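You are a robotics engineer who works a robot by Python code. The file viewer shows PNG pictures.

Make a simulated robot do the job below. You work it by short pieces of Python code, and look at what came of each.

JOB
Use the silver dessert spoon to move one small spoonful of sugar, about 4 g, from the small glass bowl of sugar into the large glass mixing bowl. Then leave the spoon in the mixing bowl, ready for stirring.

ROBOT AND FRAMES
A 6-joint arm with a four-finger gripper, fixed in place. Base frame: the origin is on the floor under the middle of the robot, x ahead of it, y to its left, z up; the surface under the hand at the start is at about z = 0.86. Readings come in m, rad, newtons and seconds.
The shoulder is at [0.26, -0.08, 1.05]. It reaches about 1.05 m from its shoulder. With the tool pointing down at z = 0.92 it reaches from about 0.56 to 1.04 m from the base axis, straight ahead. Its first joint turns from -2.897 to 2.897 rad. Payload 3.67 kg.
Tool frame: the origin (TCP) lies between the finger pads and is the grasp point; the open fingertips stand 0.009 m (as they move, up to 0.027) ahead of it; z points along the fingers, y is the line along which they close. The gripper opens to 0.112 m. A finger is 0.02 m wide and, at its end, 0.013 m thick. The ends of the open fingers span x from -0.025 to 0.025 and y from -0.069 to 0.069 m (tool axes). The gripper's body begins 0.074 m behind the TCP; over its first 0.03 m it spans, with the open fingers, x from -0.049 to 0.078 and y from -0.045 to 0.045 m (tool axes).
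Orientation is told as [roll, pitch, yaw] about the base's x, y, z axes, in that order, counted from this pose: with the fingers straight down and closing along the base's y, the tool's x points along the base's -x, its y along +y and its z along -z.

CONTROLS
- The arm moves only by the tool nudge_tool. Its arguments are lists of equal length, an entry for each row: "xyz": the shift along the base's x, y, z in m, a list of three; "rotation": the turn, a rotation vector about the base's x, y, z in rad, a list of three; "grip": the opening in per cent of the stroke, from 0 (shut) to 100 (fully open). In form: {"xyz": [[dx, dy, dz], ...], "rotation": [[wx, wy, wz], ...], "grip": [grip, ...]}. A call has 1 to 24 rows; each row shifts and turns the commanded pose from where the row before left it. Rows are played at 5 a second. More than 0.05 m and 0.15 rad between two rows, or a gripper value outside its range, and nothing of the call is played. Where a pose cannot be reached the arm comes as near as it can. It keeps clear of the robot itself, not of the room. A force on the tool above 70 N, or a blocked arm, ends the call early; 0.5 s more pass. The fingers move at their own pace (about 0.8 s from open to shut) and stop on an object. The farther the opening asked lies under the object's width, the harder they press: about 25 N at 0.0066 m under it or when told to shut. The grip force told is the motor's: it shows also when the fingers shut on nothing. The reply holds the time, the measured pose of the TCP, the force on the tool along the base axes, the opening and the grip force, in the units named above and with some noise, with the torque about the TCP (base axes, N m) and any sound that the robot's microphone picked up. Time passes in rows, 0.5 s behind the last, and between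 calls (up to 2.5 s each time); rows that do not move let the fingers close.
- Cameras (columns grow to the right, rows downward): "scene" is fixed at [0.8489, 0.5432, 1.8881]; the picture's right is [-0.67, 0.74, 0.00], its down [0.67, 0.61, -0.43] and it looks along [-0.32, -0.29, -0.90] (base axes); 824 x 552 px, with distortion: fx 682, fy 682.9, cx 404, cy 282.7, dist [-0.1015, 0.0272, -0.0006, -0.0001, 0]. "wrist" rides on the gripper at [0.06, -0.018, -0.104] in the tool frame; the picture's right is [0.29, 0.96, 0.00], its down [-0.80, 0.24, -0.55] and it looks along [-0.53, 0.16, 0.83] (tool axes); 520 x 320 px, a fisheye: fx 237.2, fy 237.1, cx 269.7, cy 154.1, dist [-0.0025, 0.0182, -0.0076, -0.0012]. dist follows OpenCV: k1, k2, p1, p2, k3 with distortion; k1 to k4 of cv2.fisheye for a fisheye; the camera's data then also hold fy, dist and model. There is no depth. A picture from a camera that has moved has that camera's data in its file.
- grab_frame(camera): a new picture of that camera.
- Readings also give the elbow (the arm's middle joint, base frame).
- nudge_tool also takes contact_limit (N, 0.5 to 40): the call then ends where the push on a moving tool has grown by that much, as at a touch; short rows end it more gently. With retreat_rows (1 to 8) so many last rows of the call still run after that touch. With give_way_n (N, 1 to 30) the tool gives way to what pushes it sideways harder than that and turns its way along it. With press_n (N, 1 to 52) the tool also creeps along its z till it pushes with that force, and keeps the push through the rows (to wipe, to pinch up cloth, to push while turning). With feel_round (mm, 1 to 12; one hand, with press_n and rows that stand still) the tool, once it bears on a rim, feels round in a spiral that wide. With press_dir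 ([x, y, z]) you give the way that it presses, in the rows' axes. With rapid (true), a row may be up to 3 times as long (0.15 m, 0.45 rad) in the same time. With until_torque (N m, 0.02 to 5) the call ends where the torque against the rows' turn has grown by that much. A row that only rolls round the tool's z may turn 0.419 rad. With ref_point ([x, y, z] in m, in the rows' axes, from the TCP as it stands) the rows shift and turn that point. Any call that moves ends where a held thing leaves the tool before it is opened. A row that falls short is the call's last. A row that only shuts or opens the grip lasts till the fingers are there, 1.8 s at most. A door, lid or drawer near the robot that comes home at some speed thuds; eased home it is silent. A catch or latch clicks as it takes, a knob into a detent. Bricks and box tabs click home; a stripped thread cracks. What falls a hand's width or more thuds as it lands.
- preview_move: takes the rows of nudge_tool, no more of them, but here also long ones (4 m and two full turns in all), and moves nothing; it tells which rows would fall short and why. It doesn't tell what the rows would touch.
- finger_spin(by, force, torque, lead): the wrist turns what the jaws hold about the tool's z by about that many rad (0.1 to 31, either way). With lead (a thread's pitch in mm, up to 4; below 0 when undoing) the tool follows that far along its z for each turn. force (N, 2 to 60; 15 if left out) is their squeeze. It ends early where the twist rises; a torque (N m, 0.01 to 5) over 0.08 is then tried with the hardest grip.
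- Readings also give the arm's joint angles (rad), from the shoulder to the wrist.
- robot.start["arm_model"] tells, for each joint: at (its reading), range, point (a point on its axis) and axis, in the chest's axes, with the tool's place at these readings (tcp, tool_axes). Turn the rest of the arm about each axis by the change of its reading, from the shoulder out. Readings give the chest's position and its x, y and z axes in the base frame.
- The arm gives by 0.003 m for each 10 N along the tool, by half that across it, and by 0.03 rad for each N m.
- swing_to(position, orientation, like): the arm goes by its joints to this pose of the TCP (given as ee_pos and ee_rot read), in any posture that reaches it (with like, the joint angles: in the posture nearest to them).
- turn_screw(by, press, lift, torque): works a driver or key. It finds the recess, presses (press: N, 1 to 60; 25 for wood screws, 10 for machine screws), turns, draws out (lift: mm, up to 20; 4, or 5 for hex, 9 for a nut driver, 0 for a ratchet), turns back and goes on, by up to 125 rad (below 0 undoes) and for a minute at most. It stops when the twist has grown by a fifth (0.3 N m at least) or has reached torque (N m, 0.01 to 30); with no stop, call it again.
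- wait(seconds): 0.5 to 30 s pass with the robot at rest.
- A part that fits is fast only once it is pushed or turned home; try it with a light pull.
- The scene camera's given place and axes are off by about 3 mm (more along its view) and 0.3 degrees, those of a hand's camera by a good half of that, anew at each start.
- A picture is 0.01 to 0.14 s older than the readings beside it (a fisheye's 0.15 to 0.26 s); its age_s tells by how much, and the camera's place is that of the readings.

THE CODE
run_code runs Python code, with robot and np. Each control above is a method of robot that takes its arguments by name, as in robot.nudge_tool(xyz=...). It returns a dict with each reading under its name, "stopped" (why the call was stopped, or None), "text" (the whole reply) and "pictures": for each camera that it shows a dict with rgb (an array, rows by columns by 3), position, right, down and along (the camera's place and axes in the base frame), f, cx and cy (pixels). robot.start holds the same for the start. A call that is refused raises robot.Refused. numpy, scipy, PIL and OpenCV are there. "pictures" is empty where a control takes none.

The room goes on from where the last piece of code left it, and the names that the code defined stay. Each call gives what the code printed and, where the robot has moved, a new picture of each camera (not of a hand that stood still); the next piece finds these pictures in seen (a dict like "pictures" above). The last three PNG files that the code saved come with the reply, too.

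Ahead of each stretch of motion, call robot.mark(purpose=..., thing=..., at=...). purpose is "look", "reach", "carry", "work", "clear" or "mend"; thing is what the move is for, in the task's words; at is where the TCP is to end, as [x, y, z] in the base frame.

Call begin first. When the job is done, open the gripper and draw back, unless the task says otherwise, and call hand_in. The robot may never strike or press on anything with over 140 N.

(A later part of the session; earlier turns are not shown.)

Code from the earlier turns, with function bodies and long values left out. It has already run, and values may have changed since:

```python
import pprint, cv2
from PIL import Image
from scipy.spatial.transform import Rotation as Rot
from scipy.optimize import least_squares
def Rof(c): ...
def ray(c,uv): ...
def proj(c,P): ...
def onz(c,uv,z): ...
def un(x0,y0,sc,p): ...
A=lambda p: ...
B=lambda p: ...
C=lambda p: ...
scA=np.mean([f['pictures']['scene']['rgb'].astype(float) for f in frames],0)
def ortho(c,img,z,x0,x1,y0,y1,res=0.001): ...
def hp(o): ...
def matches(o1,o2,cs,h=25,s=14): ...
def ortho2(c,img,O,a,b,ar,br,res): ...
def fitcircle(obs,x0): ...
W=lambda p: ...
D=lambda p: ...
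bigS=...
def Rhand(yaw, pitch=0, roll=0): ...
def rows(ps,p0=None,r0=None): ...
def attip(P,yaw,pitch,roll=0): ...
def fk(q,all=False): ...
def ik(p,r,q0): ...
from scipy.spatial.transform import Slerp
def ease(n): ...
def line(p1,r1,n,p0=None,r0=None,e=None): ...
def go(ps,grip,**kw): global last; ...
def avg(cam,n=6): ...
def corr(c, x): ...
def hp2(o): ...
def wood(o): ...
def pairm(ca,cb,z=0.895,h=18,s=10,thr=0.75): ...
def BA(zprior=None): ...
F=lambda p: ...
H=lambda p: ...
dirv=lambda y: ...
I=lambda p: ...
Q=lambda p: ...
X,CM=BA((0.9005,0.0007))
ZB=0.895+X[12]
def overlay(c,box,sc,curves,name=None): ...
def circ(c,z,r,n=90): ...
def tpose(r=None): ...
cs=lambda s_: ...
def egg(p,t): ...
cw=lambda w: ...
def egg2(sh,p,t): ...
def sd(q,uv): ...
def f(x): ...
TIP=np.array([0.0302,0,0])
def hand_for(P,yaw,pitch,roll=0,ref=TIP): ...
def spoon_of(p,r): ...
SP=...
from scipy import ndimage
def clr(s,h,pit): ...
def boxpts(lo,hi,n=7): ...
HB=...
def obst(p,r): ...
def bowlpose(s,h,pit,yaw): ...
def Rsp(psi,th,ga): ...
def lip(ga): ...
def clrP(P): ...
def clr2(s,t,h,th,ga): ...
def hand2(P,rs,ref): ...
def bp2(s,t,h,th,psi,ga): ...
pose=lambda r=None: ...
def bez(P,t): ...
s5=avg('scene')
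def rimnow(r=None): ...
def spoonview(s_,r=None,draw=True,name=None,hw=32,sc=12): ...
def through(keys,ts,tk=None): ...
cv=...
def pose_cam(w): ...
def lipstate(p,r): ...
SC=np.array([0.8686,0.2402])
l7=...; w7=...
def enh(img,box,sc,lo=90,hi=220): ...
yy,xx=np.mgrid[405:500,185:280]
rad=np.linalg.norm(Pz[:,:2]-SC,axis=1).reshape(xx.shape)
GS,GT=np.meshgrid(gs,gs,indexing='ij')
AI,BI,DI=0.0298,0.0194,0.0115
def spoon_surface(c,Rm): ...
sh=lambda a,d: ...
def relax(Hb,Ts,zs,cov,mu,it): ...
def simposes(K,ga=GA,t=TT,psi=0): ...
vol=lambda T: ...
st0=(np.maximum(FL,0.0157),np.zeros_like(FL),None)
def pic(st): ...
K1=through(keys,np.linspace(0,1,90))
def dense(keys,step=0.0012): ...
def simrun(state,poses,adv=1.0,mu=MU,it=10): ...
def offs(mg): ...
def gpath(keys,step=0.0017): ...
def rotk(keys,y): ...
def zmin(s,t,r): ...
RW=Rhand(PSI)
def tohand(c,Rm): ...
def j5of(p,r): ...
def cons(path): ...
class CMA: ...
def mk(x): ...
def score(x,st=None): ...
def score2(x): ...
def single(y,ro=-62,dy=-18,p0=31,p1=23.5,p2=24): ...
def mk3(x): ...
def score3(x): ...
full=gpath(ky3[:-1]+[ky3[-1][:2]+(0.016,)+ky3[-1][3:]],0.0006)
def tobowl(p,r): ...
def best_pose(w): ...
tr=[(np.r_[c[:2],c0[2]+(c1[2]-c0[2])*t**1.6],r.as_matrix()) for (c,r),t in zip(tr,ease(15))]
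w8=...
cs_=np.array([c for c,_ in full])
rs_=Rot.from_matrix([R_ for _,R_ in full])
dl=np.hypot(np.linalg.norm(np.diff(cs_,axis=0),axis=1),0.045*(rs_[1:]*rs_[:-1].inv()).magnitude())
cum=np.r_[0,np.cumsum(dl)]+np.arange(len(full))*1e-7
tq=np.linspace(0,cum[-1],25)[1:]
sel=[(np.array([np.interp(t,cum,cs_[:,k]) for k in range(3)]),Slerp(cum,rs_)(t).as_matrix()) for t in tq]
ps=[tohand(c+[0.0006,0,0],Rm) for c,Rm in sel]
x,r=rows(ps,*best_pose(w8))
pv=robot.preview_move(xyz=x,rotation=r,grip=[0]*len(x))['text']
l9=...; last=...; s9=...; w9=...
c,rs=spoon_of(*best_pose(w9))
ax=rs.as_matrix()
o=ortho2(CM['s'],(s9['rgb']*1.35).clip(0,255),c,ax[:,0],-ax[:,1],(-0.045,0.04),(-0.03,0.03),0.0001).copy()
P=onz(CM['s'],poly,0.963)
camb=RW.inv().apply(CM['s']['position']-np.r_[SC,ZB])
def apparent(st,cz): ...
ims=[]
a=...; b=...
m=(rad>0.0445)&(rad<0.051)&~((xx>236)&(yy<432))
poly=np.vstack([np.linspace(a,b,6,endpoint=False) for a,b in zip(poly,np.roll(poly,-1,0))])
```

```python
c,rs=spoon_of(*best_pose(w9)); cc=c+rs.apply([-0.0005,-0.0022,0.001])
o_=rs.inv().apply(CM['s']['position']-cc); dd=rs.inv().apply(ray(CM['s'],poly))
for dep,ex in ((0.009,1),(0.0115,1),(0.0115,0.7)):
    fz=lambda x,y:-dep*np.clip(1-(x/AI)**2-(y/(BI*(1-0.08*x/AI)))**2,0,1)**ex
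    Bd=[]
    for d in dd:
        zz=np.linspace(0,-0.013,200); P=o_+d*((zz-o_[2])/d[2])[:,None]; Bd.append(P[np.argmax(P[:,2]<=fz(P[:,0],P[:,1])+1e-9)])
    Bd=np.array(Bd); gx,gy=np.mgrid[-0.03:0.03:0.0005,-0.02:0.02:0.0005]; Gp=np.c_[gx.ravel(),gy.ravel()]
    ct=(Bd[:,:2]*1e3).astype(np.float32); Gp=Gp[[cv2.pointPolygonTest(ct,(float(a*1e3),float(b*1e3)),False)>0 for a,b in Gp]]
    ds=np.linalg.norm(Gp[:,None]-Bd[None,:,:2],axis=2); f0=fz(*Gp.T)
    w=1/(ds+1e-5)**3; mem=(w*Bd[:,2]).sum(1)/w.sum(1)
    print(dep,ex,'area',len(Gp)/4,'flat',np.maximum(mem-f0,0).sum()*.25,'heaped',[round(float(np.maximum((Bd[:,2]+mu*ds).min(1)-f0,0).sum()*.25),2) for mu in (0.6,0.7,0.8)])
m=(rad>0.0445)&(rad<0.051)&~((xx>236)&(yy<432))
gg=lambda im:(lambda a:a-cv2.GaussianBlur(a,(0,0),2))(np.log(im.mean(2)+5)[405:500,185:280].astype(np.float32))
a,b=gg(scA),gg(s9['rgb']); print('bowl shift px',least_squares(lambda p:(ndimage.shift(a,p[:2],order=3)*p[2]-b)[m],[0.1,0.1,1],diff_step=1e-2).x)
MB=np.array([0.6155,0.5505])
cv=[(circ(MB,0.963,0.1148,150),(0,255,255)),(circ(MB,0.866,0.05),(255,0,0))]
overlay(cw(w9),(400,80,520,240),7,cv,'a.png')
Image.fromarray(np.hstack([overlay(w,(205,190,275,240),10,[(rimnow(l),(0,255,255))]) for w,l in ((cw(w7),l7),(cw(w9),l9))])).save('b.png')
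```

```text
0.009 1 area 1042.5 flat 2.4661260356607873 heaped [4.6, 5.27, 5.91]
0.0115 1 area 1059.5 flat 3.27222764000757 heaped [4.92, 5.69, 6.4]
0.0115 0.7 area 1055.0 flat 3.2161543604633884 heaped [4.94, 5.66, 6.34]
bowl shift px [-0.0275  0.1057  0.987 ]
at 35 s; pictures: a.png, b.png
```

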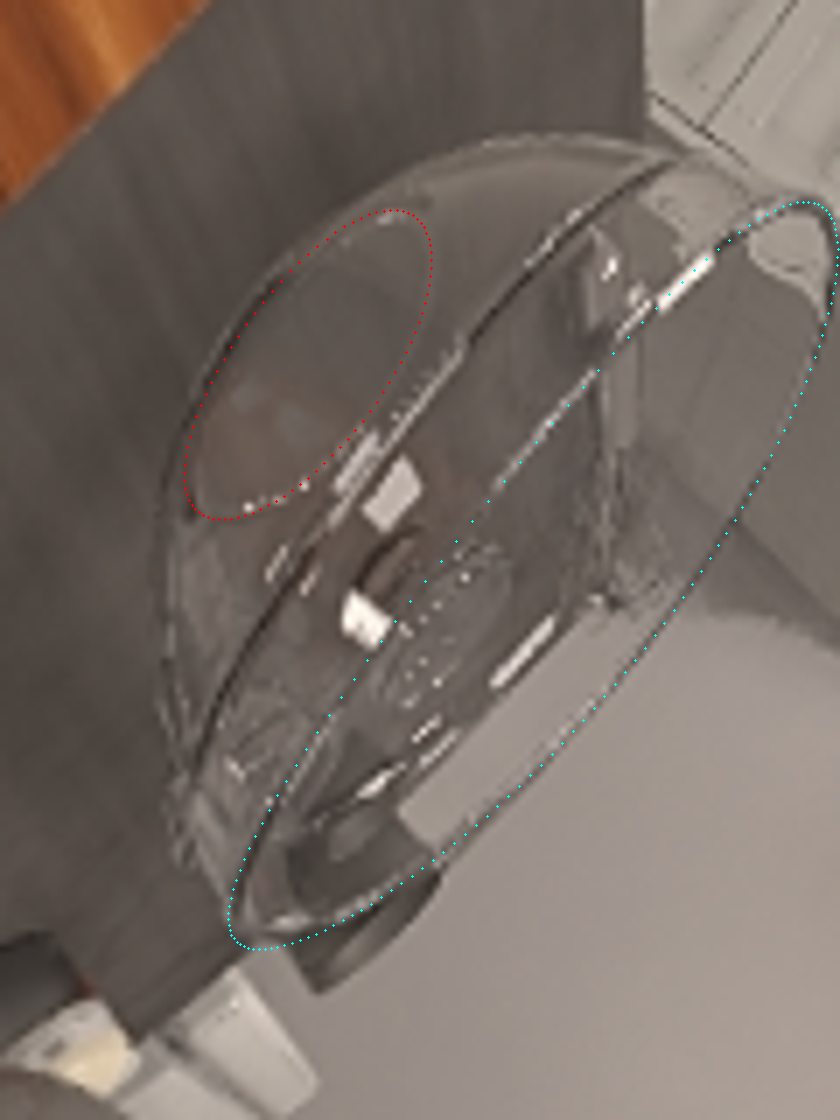

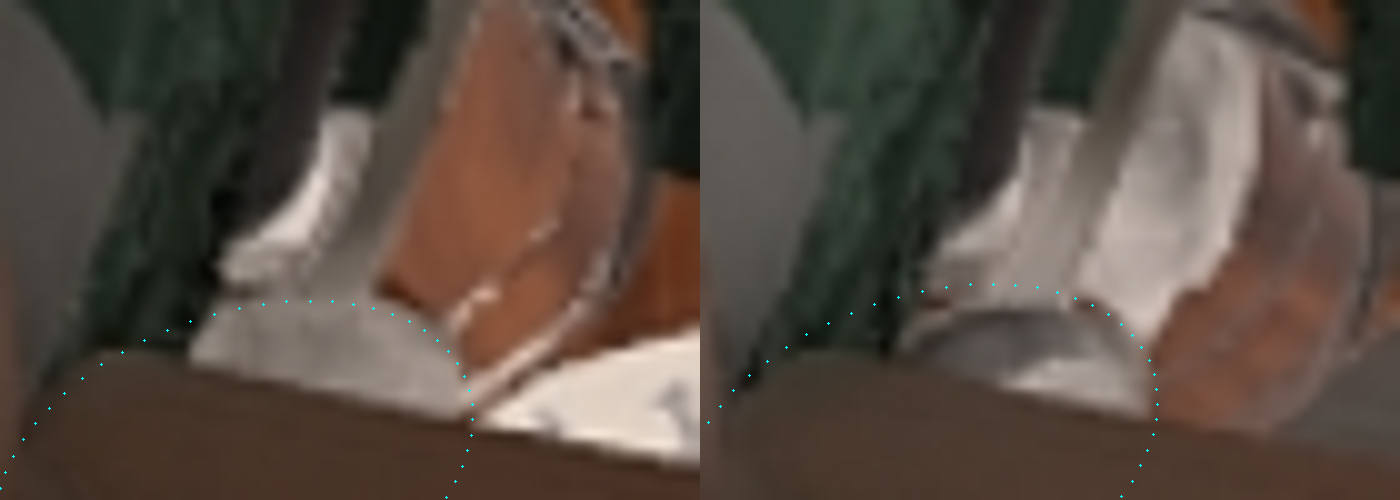

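```python
spP=np.array([0.108,-0.0066,-0.0127]); spR=Rot.from_euler('xyz',[-17,1.4,-3.9],degrees=True)
silB=un(400,80,7,[(690,150),(620,137),(540,130),(460,148),(390,183),(320,235),(260,295),(200,380),(170,450),(157,540),(158,660),(170,780)])
print([(z,float(np.linalg.norm(onz(cw(w9),silB,z)[:,:2]-MB,axis=1).min().round(4))) for z in (0.86,0.865,0.87,0.88,0.89,0.90,0.92,0.94)])
rimB9=un(400,80,7,[(800,201),(720,245),(600,365),(500,485),(380,640),(270,800),(228,910),(270,948),(420,880),(610,690),(735,520),(815,360),(838,260)])
o=least_squares(lambda p:np.r_[sd(proj(cw(w9),circ(p[:2],p[2],p[3],300)),rimB9),sd(proj(CM['s'],circ(p[:2],p[2],p[3]+0.0015,300)),bigS)],[0.6155,0.5505,0.963,0.114],x_scale=1e-3); print(o.x,o.fun.std())
profB=np.array([(0,0.866),(0.047,0.866),(0.06,0.873),(0.078,0.888),(0.09,0.903),(0.1,0.922),(0.106,0.942),(0.110,0.965),(0.116,0.965),(0.116,0.86),(0.5,0.86)])
def clrB(P):
    q=np.c_[np.linalg.norm(P[:,:2]-MB,axis=1),P[:,2]]; a=profB[:-1]; d=np.diff(profB,axis=0)
    t=np.clip(((q[:,None]-a)*d).sum(2)/(d*d).sum(1),0,1); ds=np.linalg.norm(q[:,None]-(a+t[...,None]*d),axis=2).min(1)
    return (ds*np.where(q[:,1]<np.interp(q[:,0],profB[:,0],profB[:,1]),-1,1)).min()
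LIP=np.array([0.018,0.015,0])
for hd in (80,95,110):
    q=np.array(last['joint angles'])
    for z,pit,ro in ((1.005,-5,4),(0.975,15,-10),(0.955,35,-45),(0.948,48,-100),(0.92,42,-45)):
        h=hand2(np.r_[MB,z]-0.012*dirv(hd),Rhand(hd,pit,ro),LIP); q,e=ik(*h,q); print(hd,pit,ro,h[0],q.round(2),round(e,4),round(clrB(h[1].apply(HB)+h[0])*1e3))
    h=hand2(np.r_[MB,0.868]+0.038*dirv(hd),Rhand(hd,39.5,-5),TIP); q,e=ik(*h,q); print(hd,'rest',h[0],q.round(2),round(e,4),round(clrB(h[1].apply(HB)+h[0])*1e3))
```

```text
[(0.86, 0.042), (0.865, 0.0515), (0.87, 0.0599), (0.88, 0.0721), (0.89, 0.0847), (0.9, 0.0882), (0.92, 0.103), (0.94, 0.1146)]
[0.6152 0.5501 0.9626 0.1131] 0.618870751554614
80 -5 4 [0.6104 0.4106 1.002 ] [-0.91  0.61  0.    1.41  0.4   1.22 -0.72] 0.0 8
80 15 -10 [0.6093 0.4186 1.0198] [-1.06  0.7   0.    1.24  0.04  1.47 -0.4 ] 0.0 20
80 35 -45 [0.6039 0.4467 1.0438] [-1.29  0.8   0.    1.22 -0.55  1.64 -0.23] 0.0 38
80 48 -100 [0.5886 0.4698 1.0532] [-1.42  0.75  0.    1.81 -1.43  1.54  0.08] 0.0 27
80 42 -45 [0.6059 0.4581 1.0194] [-1.29  0.93  0.    1.09 -0.57  1.75 -0.29] 0.0 18
80 rest [0.6074 0.4881 0.9637] [-1.12  1.35  0.    0.19  0.04  2.26 -0.26] 0.01 6
95 -5 4 [0.6468 0.414  1.002 ] [-0.89  0.72  0.    1.21  0.34  1.4  -0.94] 0.0 8
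95 15 -10 [0.6436 0.4215 1.0198] [-1.04  0.75  0.    1.15 -0.04  1.5  -0.66] 0.0 20
95 35 -45 [0.6311 0.4472 1.0438] [-1.27  0.73  0.    1.38 -0.67  1.43 -0.38] 0.0 38
95 48 -100 [0.6104 0.4656 1.0532] [-1.34  0.65  0.    2.02 -1.74  1.37  0.2 ] 0.0 27
95 42 -45 [0.6301 0.4587 1.0194] [-1.29  0.84  0.    1.28 -0.7   1.53 -0.41] 0.0 18
95 rest [0.6238 0.4881 0.9637] [-1.15  1.36  0.    0.22 -0.15  2.22 -0.55] 0.0107 6
110 -5 4 [0.6811 0.4268 1.002 ] [-0.88  0.87  0.    0.95  0.28  1.59 -1.15] 0.0 8
110 15 -10 [0.676  0.4332 1.0198] [-1.03  0.82  0.    1.04 -0.1   1.53 -0.92] 0.0 20
110 35 -45 [0.6573 0.4548 1.0438] [-1.25  0.67  0.    1.51 -0.79  1.22 -0.52] 0.0 38
110 48 -100 [0.6326 0.4671 1.0532] [-1.21  0.58  0.    2.16 -2.14  1.24  0.32] 0.0 27
110 42 -45 [0.6534 0.4656 1.0194] [-1.27  0.76  0.    1.45 -0.84  1.31 -0.52] 0.0 18
110 rest [0.6397 0.4924 0.9637] [-1.17  1.36  0.    0.25 -0.32  2.14 -0.83] 0.0074 6
at 35 s; pictures: none, as the robot has not moved
```

```python
MB=np.array([0.6153,0.5503])
for hd in (110,120,130,140):
    for ro in (-5,-16,-25):
        h=hand2(np.r_[MB,0.868]+0.038*dirv(hd),Rhand(hd,39.5,ro),TIP); q,e=ik(*h,[-1.2,0.9,0,1.2,-0.5,1.5,-0.7]); print(hd,ro,'rest',h[0],q.round(2),round(e,4),round(clrB(h[1].apply(HB)+h[0])*1e3))
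```

```text
110 -5 rest [0.6395 0.4922 0.9637] [-1.17  1.36  0.    0.25 -0.32  2.14 -0.83] 0.0072 6
110 -16 rest [0.6376 0.4918 0.964 ] [-1.22  1.14  0.    0.72 -0.41  1.81 -0.76] 0.0 8
110 -25 rest [0.6361 0.4912 0.964 ] [-1.25  1.01  0.    0.99 -0.51  1.6  -0.68] 0.0 6
120 -5 rest [0.6492 0.4973 0.9637] [-1.19  1.36  0.    0.27 -0.41  2.08 -0.99] 0.0032 6
120 -16 rest [0.6474 0.4965 0.964 ] [-1.23  1.08  0.    0.84 -0.48  1.69 -0.87] 0.0 8
120 -25 rest [0.646  0.4958 0.964 ] [-1.25  0.96  0.    1.1  -0.58  1.47 -0.78] 0.0 6
130 -5 rest [0.6579 0.504  0.9637] [-1.21  1.27  0.    0.46 -0.47  1.92 -1.1 ] 0.0 6
130 -16 rest [0.6563 0.5029 0.964 ] [-1.24  1.03  0.    0.96 -0.55  1.56 -0.97] 0.0 8
130 -25 rest [0.655  0.5019 0.964 ] [-1.26  0.92  0.    1.21 -0.65  1.34 -0.87] 0.0 6
140 -5 rest [0.6653 0.5121 0.9637] [-1.22  1.18  0.    0.66 -0.53  1.75 -1.19] 0.0 6
140 -16 rest [0.6639 0.5108 0.964 ] [-1.24  0.98  0.    1.06 -0.61  1.42 -1.07] 0.0 8
140 -25 rest [0.6628 0.5096 0.964 ] [-1.25  0.87  0.    1.3  -0.73  1.2  -0.96] 0.0 6
at 35 s; pictures: none, as the robot has not moved
```

```python
pn=best_pose(w9); c0,rs0=spoon_of(*pn); y0,pi0,ro0=rs0.as_euler('ZYX',degrees=True)
HD=125; DROP=np.r_[MB,0]-0.012*dirv(HD)
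c1=DROP+[0,0,1.015]-Rhand(100,-4,4).apply(LIP)
ps=[]
for i,t in enumerate(ease(24)):
    c=bez([c0,c0+[-0.02,0.03,0.06],c1+[0.08,-0.08,0.005],c1],t); k=min(1,(i+1)/4)
    ps.append(hand2(c,Rhand(y0+(100-y0)*t,pi0+(-4-pi0)*k,ro0+(4-ro0)*k),np.zeros(3)))
HEND=spR.apply([[-0.159,0,-0.019],[-0.14,0,-0.019]])+spP
for p,r in ps[1::2]:
    P=r.apply(np.vstack([HB,HEND]))+p; print(p,obst(p,r),round(clrB(P)*1e3),P[:,2].min().round(3))
x,r=rows(ps,*pn); pv=robot.preview_move(xyz=x,rotation=r,grip=[0]*len(x))['text']; print(pv)
if 'every row' in pv and min(clrB(r_.apply(np.vstack([HB,HEND]))+p) for p,r_ in ps)>0.012:
    robot.mark(purpose='carry',thing='spoonful of sugar to the large glass mixing bowl',at=[float(a) for a in ps[-1][0]])
    last=robot.nudge_tool(xyz=x,rotation=r,grip=[0]*len(x)); print(last['text'])
    w10=avg('wrist'); s10=avg('scene',16); l10=last
    print(spoonview(s10,name='a.png',hw=40,sc=12)[1])
    Image.fromarray(np.hstack([overlay(cs(s_),(185,380,445,510),3,[]) for s_ in (s5,s10)])).save('b.png')
```

```text
[0.7699 0.1974 0.969 ] (0.075, 0.091) 75 0.935
[0.7688 0.1969 0.9738] (0.076, 0.092) 79 0.939
[0.7648 0.2013 0.9852] (0.088, 0.098) 90 0.95
[0.7566 0.2141 0.9966] (0.112, 0.108) 102 0.962
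[0.744  0.2366 1.0059] (0.14, 0.123) 111 0.971
[0.728  0.2678 1.0122] (0.161, 0.15) 117 0.977
[0.7106 0.304  1.0155] (0.18, 0.181) 115 0.981
[0.6942 0.3406 1.0165] (0.196, 0.195) 80 0.981
[0.6806 0.3731 1.0161] (0.22, 0.196) 52 0.981
[0.6708 0.398  1.0153] (0.243, 0.202) 30 0.98
[0.6651 0.4136 1.0145] (0.26, 0.209) 21 0.98
[0.6632 0.419  1.0142] (0.266, 0.212) 20 0.979
every row is in reach
clock: 39.9
ee_pos: [0.6635, 0.4209, 1.0127]
ee_rot: [0.356, -0.12, 1.797]
force: [-0.2, 0.0, 0.0]
wrist_torque: [-0.03, 0.0, -0.01]
grip_width: 0.0108
grasp_force: 24.7
joint angles: [-0.885, 0.771, 0.0, 1.093, 0.307, 1.499, -0.991]
elbow: [0.4684, 0.1705, 1.3283]
joints allow a turn about the tool's z of: [4.014, -1.92]
chest position: [0.2602, -0.0003, 1.049]
chest axes: [[1.0, 0.0, -0.0015], [0.0, 1.0, -0.0011], [0.0015, 0.0011, 1.0]]
[460 418]
at 40 s; pictures: scene, wrist, a.png, b.png
```

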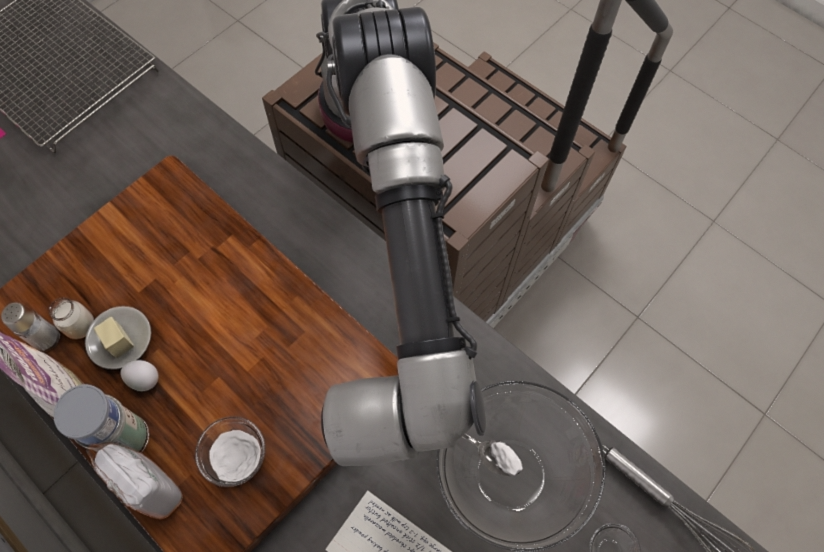

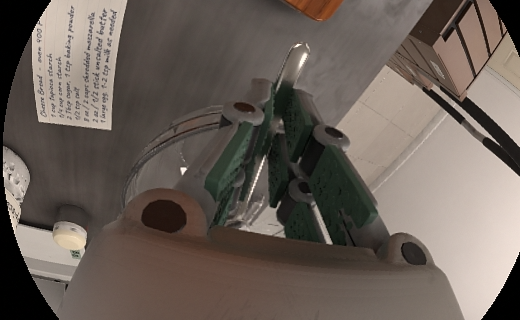

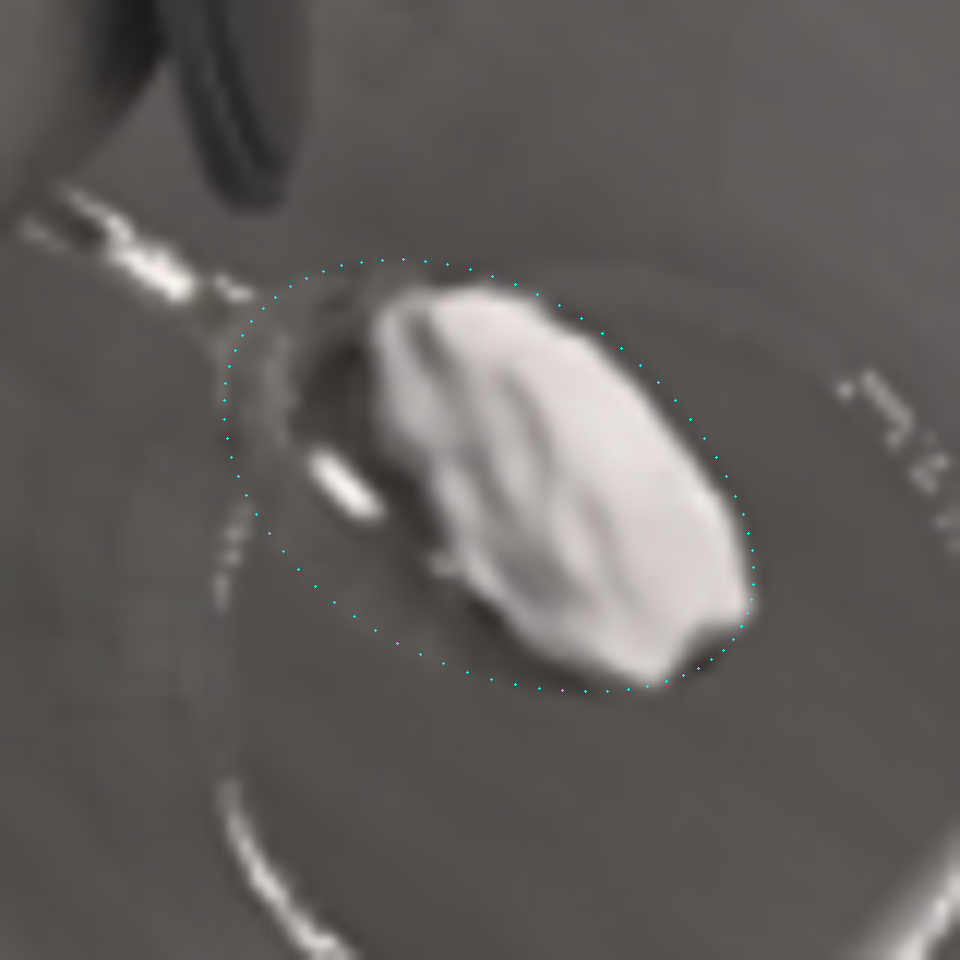

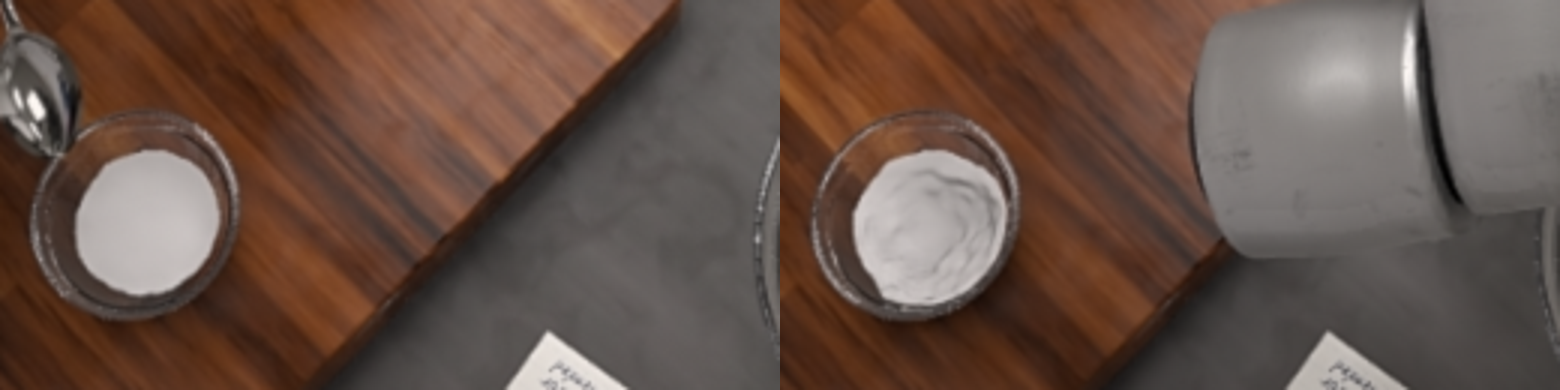

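```python
def trap(n,a=0.2):
    t=(np.arange(n)+0.5)/n; v=np.minimum(1,np.minimum(t,1-t)/a); return np.cumsum(v)/v.sum()
pn=best_pose(w10)
K=through([(1.015,100,-4,4),(0.975,102,18,-8),(0.947,105,37,-42),(0.942,108,48,-100)],trap(23).clip(0,1),[0,0.23,0.55,1])
ps=[hand2(DROP+[0,0,z],Rhand(y,p,ro),LIP) for z,y,p,ro in K]
cl=[round(clrB(r_.apply(np.vstack([HB,HEND]))+p)*1e3) for p,r_ in ps]; print(cl)
x,r=rows(ps,*pn); print(np.linalg.norm(r,axis=1).max()); pv=robot.preview_move(xyz=x,rotation=r,grip=[0]*len(x))['text']; print(pv)
if 'every row' in pv and min(cl)>=10:
    robot.mark(purpose='work',thing='pour the sugar into the large glass mixing bowl',at=[float(a) for a in ps[-1][0]])
    last=robot.nudge_tool(xyz=x,rotation=r,grip=[0]*len(x)); print(last['text'])
    w11=avg('wrist'); s11=avg('scene',16); l11=last
    print(spoonview(s11,name='a.png',hw=45,sc=11)[1])
```

```text
[20, 20, 20, 20, 22, 23, 26, 29, 31, 31, 32, 33, 35, 37, 40, 42, 44, 35, 27, 24, 22, 21, 20]
0.13099384433160013
every row is in reach
clock: 44.9
ee_pos: [0.6342, 0.4692, 1.0462]
ee_rot: [-1.405, 0.904, 1.939]
force: [1.0, -0.7, 0.9]
wrist_torque: [-0.01, -0.02, -0.01]
grip_width: 0.0108
grasp_force: 24.7
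joint angles: [-1.22, 0.595, 0.0, 2.14, -2.084, 1.257, 0.307]
elbow: [0.3536, 0.1726, 1.3797]
joints allow a turn about the tool's z of: [2.618, -3.316]
chest position: [0.262, 0.0008, 1.0485]
chest axes: [[1.0, 0.0, -0.0013], [0.0, 1.0, -0.001], [0.0013, 0.001, 1.0]]
[466 414]
at 45 s; pictures: scene, wrist, a.png
```

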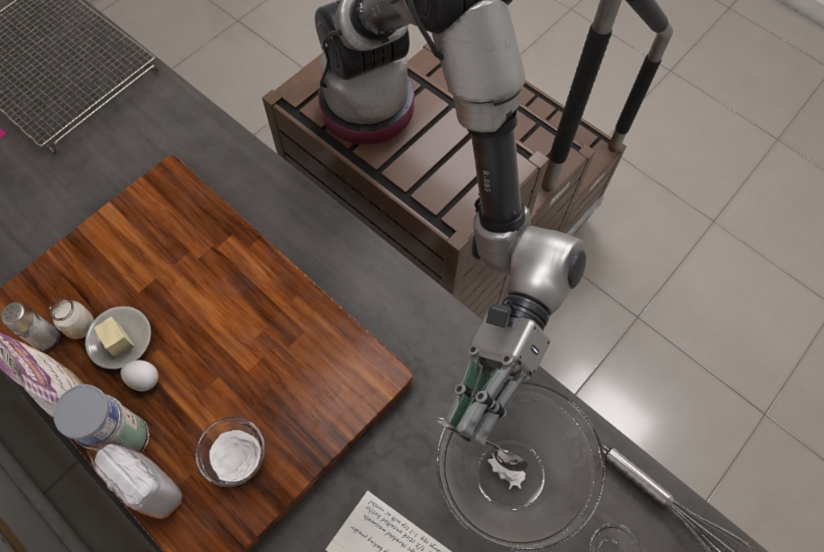

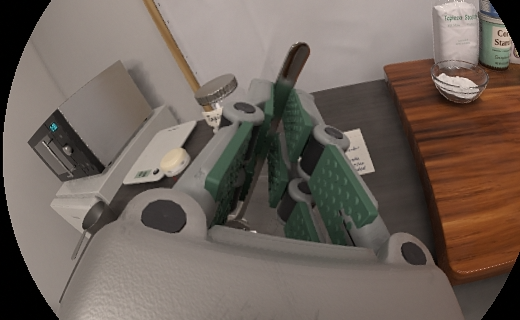

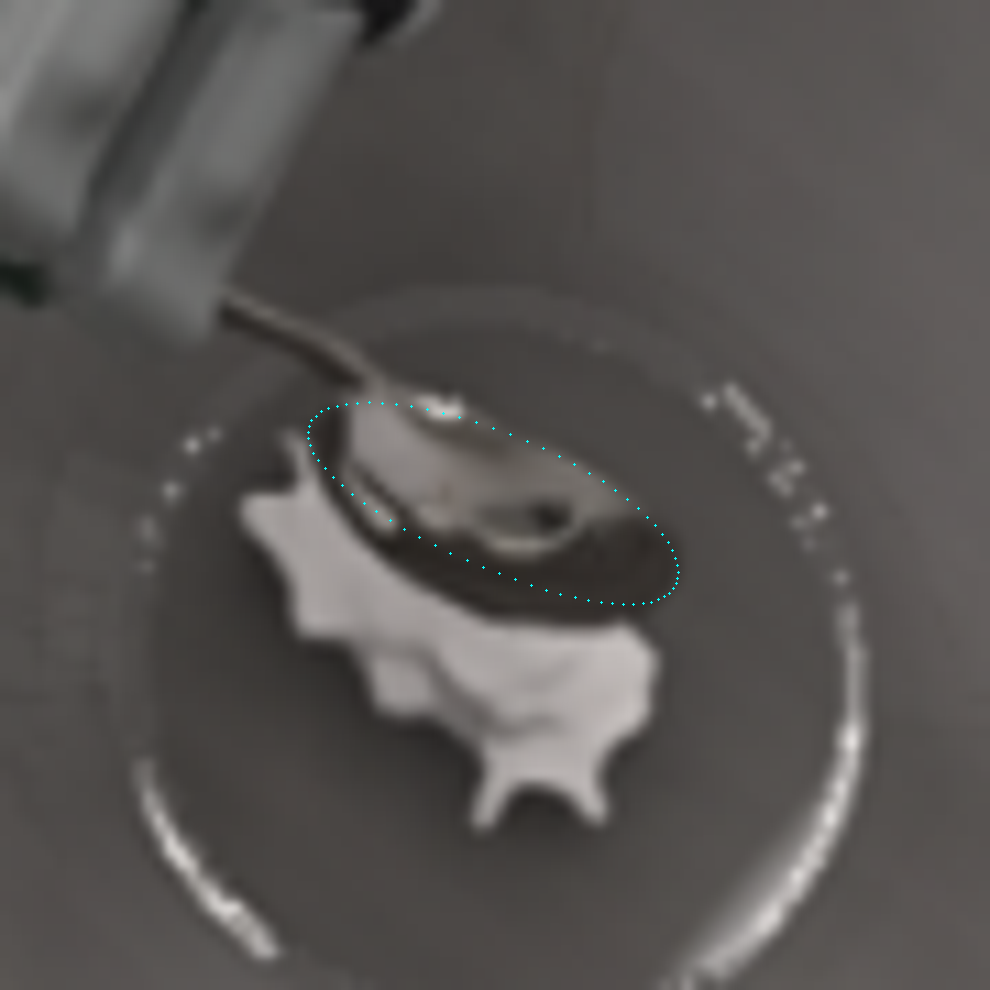

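```python
hp_=onz(CM['s'],un(466,414,11,[(240,510),(300,635),(380,710),(530,780),(650,720),(655,650)]),0.867)-np.r_[MB,0]; print(np.c_[hp_@dirv(HD),hp_@dirv(HD+90)]*1e3)
HE=np.array([(x,0.002+y,-0.0258-0.29*y) for x in np.linspace(-0.05,0,26) for y in (-0.005,0,0.005)])
FT=lambda w:np.vstack([boxpts((-0.025,w/2,-0.027),(0.025,w/2+0.013,0.0),4),boxpts((-0.025,-w/2-0.013,-0.027),(0.025,-w/2,0.0),4)])
def rest(s,pit,ro=-10,dz=0):
    r_=Rhand(HD,pit,ro); z=0.866-r_.apply(SP-TIP)[:,2].min(); return hand2(np.r_[MB,z+dz]+s*dirv(HD),r_,TIP)
for s_ in (0.028,0.031,0.034,0.037):
    for pit in (39,40,41,42):
        p,r_=rest(s_,pit); P=r_.apply(HE)+p; print(s_,pit,'handle gap',round(clrB(P)*1e3,1),'end r,z',np.linalg.norm(P[1,:2]-MB).round(4),P[1,2].round(4),'fingers',round(clrB(r_.apply(FT(0.011))+p)*1e3,1),round(clrB(r_.apply(FT(0.03))+p)*1e3,1))
```

```text
[[-35.9311  17.7008]
 [-26.6048   1.981 ]
 [-15.1979  -6.6852]
 [  5.3989 -13.5738]
 [ 20.9014  -3.8392]
 [ 21.0252   5.5095]]
0.028 39 handle gap -3.4 end r,z 0.1289 0.9723 fingers -3.7 -3.9
0.028 40 handle gap -2.7 end r,z 0.127 0.975 fingers -1.8 -3.5
0.028 41 handle gap -0.4 end r,z 0.1251 0.9776 fingers 0.1 -2.3
0.028 42 handle gap 2.2 end r,z 0.1232 0.9802 fingers 2.0 -0.4
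0.031 39 handle gap -3.2 end r,z 0.1259 0.9723 fingers -0.8 -3.2
0.031 40 handle gap -1.1 end r,z 0.124 0.975 fingers 1.1 -1.4
0.031 41 handle gap 1.2 end r,z 0.1221 0.9776 fingers 3.0 0.5
0.031 42 handle gap 4.1 end r,z 0.1202 0.9802 fingers 4.9 2.4
0.034 39 handle gap -1.6 end r,z 0.1229 0.9723 fingers 2.1 -0.3
0.034 40 handle gap 0.5 end r,z 0.121 0.975 fingers 4.0 1.5
0.034 41 handle gap 3.1 end r,z 0.1191 0.9776 fingers 5.9 3.4
0.034 42 handle gap 6.0 end r,z 0.1172 0.9802 fingers 7.9 5.3
0.037 39 handle gap -0.3 end r,z 0.1199 0.9723 fingers 5.0 2.5
0.037 40 handle gap 2.2 end r,z 0.118 0.975 fingers 6.9 4.3
0.037 41 handle gap 5.0 end r,z 0.1161 0.9776 fingers 8.8 6.2
0.037 42 handle gap 8.0 end r,z 0.1142 0.9802 fingers 10.8 8.1
at 45 s; pictures: none, as the robot has not moved
```

```python
pn=best_pose(w11); c0,rs0=spoon_of(*pn); c1,rs1=spoon_of(*rest(0.034,40.2,dz=0.012))
tt_=trap(18,0.25).clip(0,1); sl=Slerp([0,1],Rot.concatenate([rs0,rs1]))
ps=[hand2(np.r_[c0[:2]+(c1-c0)[:2]*t,c0[2]+(c1-c0)[2]*t**1.6],sl(t),np.zeros(3)) for t in tt_]
cl=[round(clrB(r_.apply(np.vstack([HB,HE]))+p)*1e3) for p,r_ in ps]; print(cl)
x,r=rows(ps,*pn); print(np.linalg.norm(r,axis=1).max()); pv=robot.preview_move(xyz=x+[[0,0,-0.016]],rotation=r+[[0,0,0]],grip=[0]*(len(x)+1))['text']; print(pv)
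if 'every row' in pv and min(cl)>=7:
    robot.mark(purpose='carry',thing='silver dessert spoon into the large glass mixing bowl',at=[float(a) for a in rest(0.034,40.2)[0]])
    last=robot.nudge_tool(xyz=x,rotation=r,grip=[0]*len(x)); print(last['text'])
    w12=avg('wrist'); s12=avg('scene',12); l12=last
    print(spoonview(s12,name='a.png',hw=60,sc=8)[1])
    overlay(cw(w12),(60,0,460,250),3,[(circ(MB,0.9626,0.1131,200),(0,255,255)),(circ(MB,0.866,0.05),(255,0,0))],'b.png')
```

```text
[20, 22, 24, 27, 31, 36, 41, 41, 39, 36, 33, 30, 25, 21, 16, 10, 7, 6]
0.10172212741132632
every row is in reach
at 45 s; pictures: scene, wrist
```

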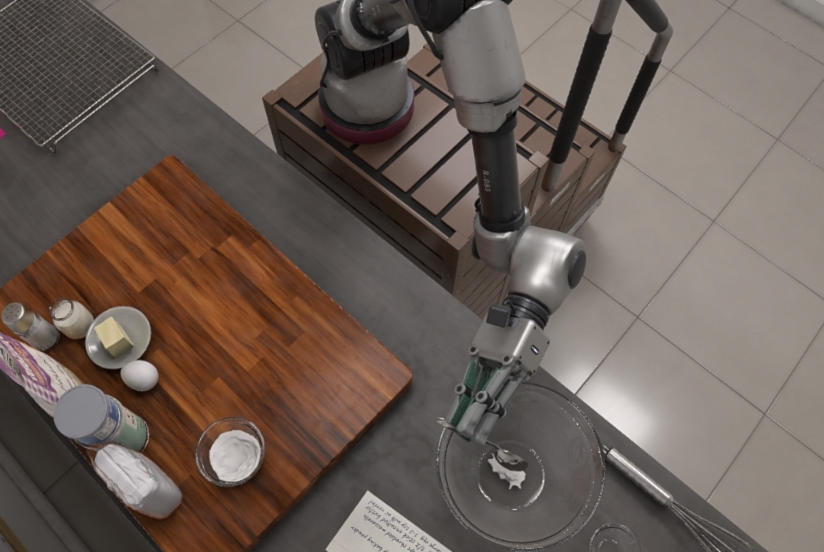

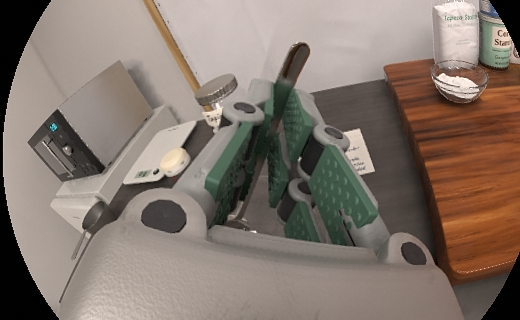

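```python
for dz in (0.012,0.0):
    p,r_=rest(0.034,40.2,dz=dz)
    print(dz,{k:round(clrB(r_.apply(P)+p)*1e3,1) for k,P in dict(body=HB[:343],upper=HB[343:686],tipsbox=HB[686:750],links=HB[750:814],wrist=HB[814:],handle=HE,tips=FT(0.011),tips22=FT(0.022)).items()})
```

```text
0.012 {'body': np.float64(63.4), 'upper': np.float64(47.6), 'tipsbox': np.float64(6.4), 'links': np.float64(43.5), 'wrist': np.float64(97.5), 'handle': np.float64(10.1), 'tips': np.float64(6.8), 'tips22': np.float64(5.4)}
0.0 {'body': np.float64(58.2), 'upper': np.float64(38.6), 'tipsbox': np.float64(4.0), 'links': np.float64(34.0), 'wrist': np.float64(85.5), 'handle': np.float64(0.9), 'tips': np.float64(4.4), 'tips22': np.float64(3.0)}
at 45 s; pictures: none, as the robot has not moved
```

```python
robot.mark(purpose='carry',thing='silver dessert spoon into the large glass mixing bowl',at=[float(a) for a in rest(0.034,40.2)[0]])
last=robot.nudge_tool(xyz=x,rotation=r,grip=[0]*len(x)); print(last['text'])
w12=avg('wrist'); s12=avg('scene',12); l12=last
pn=best_pose(w12); print(pn[0]-ps[-1][0],(pn[1]*ps[-1][1].inv()).as_rotvec())
print(spoonview(s12,name='a.png',hw=60,sc=8)[1])
overlay(cw(w12),(60,0,460,250),3,[(circ(MB,0.9626,0.1131,200),(0,255,255)),(circ(MB,0.866,0.05),(255,0,0))],'b.png');
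```

```text
clock: 49.0
ee_pos: [0.655, 0.4998, 0.976]
ee_rot: [0.172, 0.673, 2.266]
force: [-0.6, 0.9, 0.0]
wrist_torque: [0.0, 0.0, 0.02]
grip_width: 0.0108
grasp_force: 24.4
joint angles: [-1.215, 1.148, 0.0, 0.681, -0.48, 1.813, -0.986]
elbow: [0.3983, 0.2943, 1.1893]
joints allow a turn about the tool's z of: [3.84, -1.92]
chest position: [0.2621, 0.002, 1.0491]
chest axes: [[1.0, 0.0, -0.0014], [0.0, 1.0, -0.0017], [0.0014, 0.0017, 1.0]]
[-0.0009  0.0002 -0.0001] [-0.0017 -0.0046  0.0027]
[461 411]
at 49 s; pictures: scene, wrist, a.png, b.png
```

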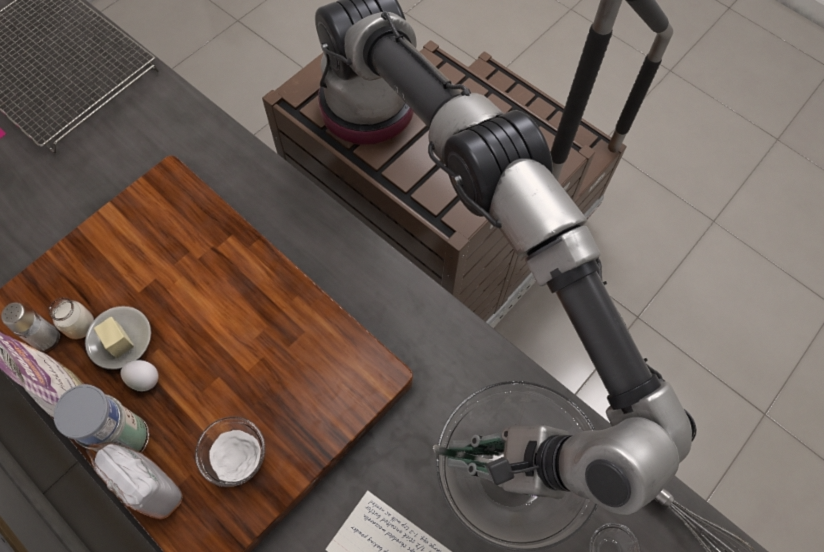

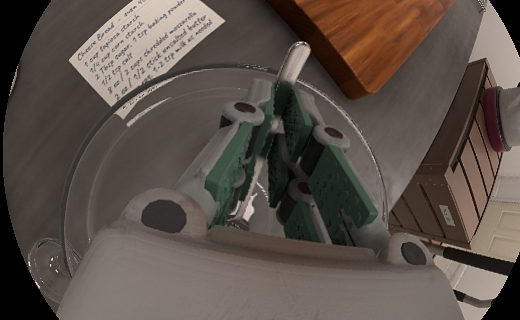

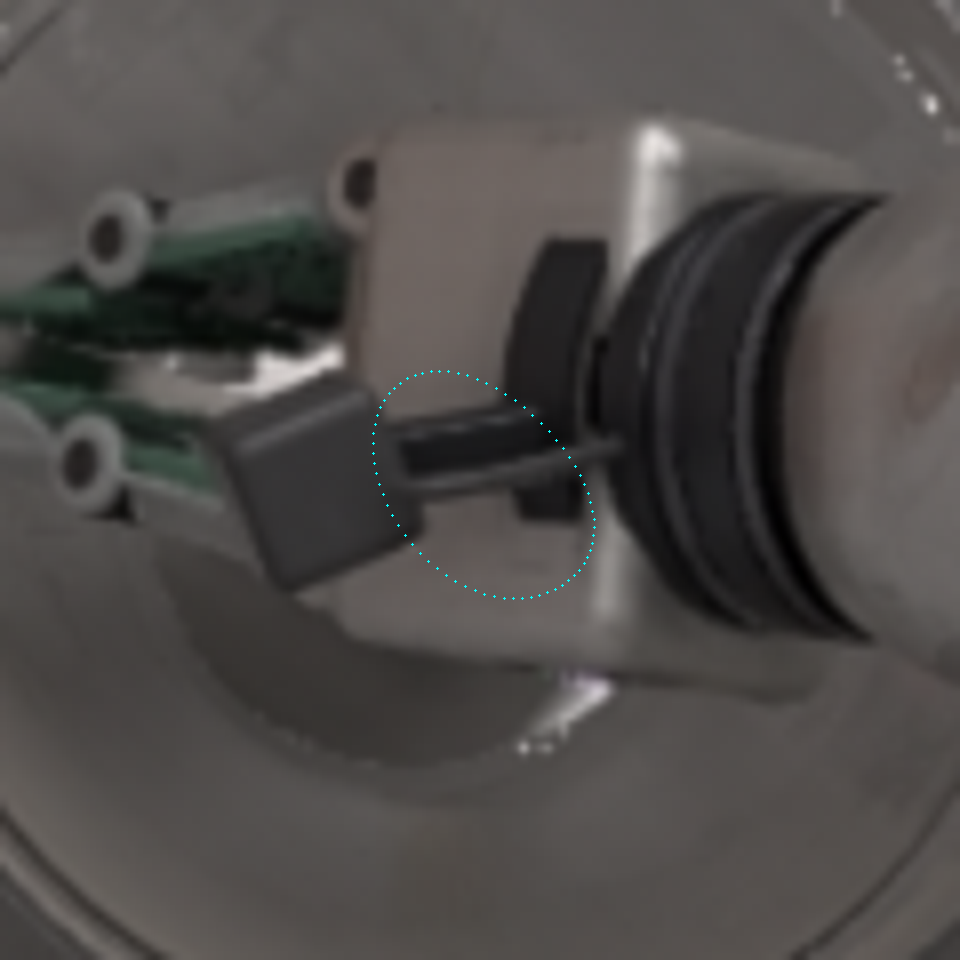

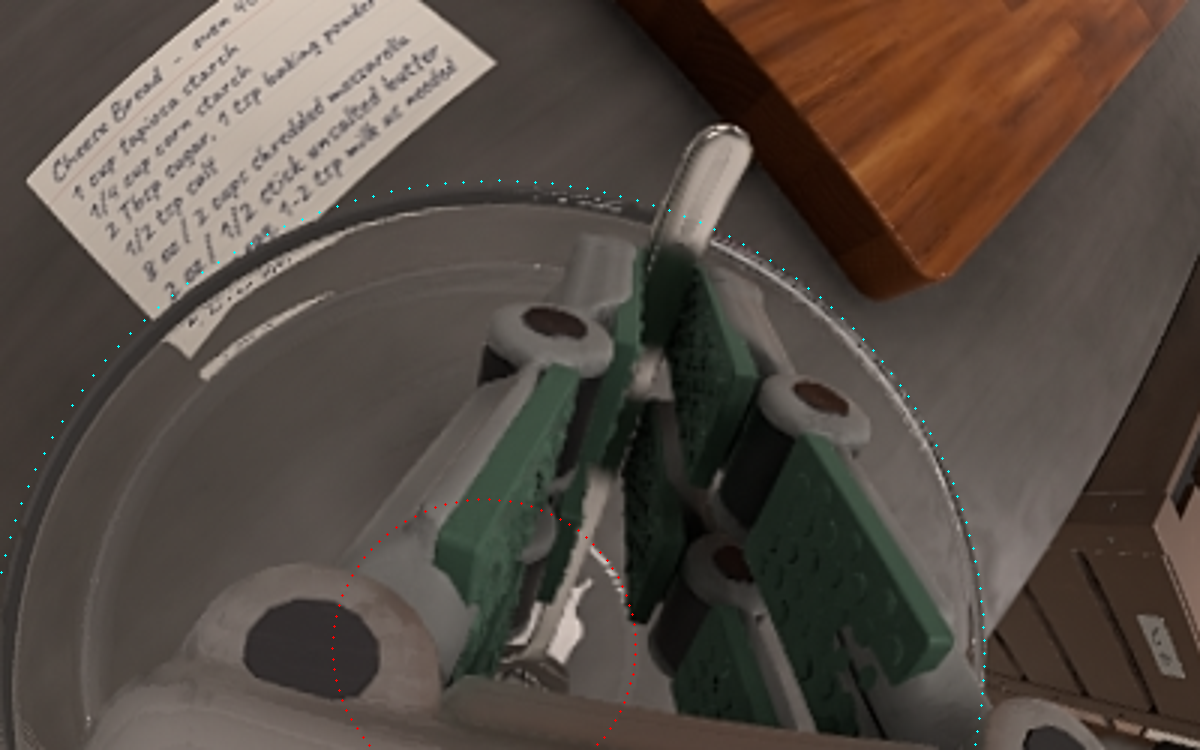

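```python
f=dirv(HD)*0.0003
x=[[f[0],f[1],-0.003]]*2+[[0,0,-0.002]]*2+[[0,0,-0.001]]*7
last=robot.nudge_tool(xyz=[[float(a) for a in b] for b in x],rotation=[[0,0,0]]*len(x),grip=[0]*len(x),contact_limit=2.0); print(last['text'])
w13=avg('wrist'); s13=avg('scene',8); l13=last
p,r_=best_pose(w13); c,rs=spoon_of(p,r_); print(p,'lowest spoon point',(rs.apply(SP)+c)[:,2].min(),'handle gap',clrB(r_.apply(HE)+p))
overlay(cw(w13),(60,0,460,250),3,[(circ(MB,0.9626,0.1131,200),(0,255,255))],'a.png')
Image.fromarray(np.hstack([overlay(w,(205,30,325,240),5,[]) for w in (w12,w13)])).save('b.png')
```

```text
clock: 51.3
ee_pos: [0.6537, 0.4994, 0.963]
ee_rot: [0.172, 0.675, 2.264]
force: [-0.9, -0.2, 0.6]
wrist_torque: [-0.02, -0.01, -0.03]
grip_width: 0.0102
grasp_force: 25.2
joint angles: [-1.215, 1.154, 0.0, 0.705, -0.478, 1.787, -0.97]
elbow: [0.4025, 0.2976, 1.1849]
joints allow a turn about the tool's z of: [3.84, -1.92]
chest position: [0.262, 0.002, 1.0491]
chest axes: [[1.0, 0.0, -0.0014], [0.0, 1.0, -0.0017], [0.0014, 0.0017, 1.0]]
stopped in row 9: the force on the tool changed by as much as was asked; the commanded pose now lies on the row's line, as far along as the tool got
[0.6539 0.4984 0.9628] lowest spoon point 0.8640031080856235 handle gap 0.0002655735461952209
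at 53 s; pictures: scene, wrist, a.png, b.png
```

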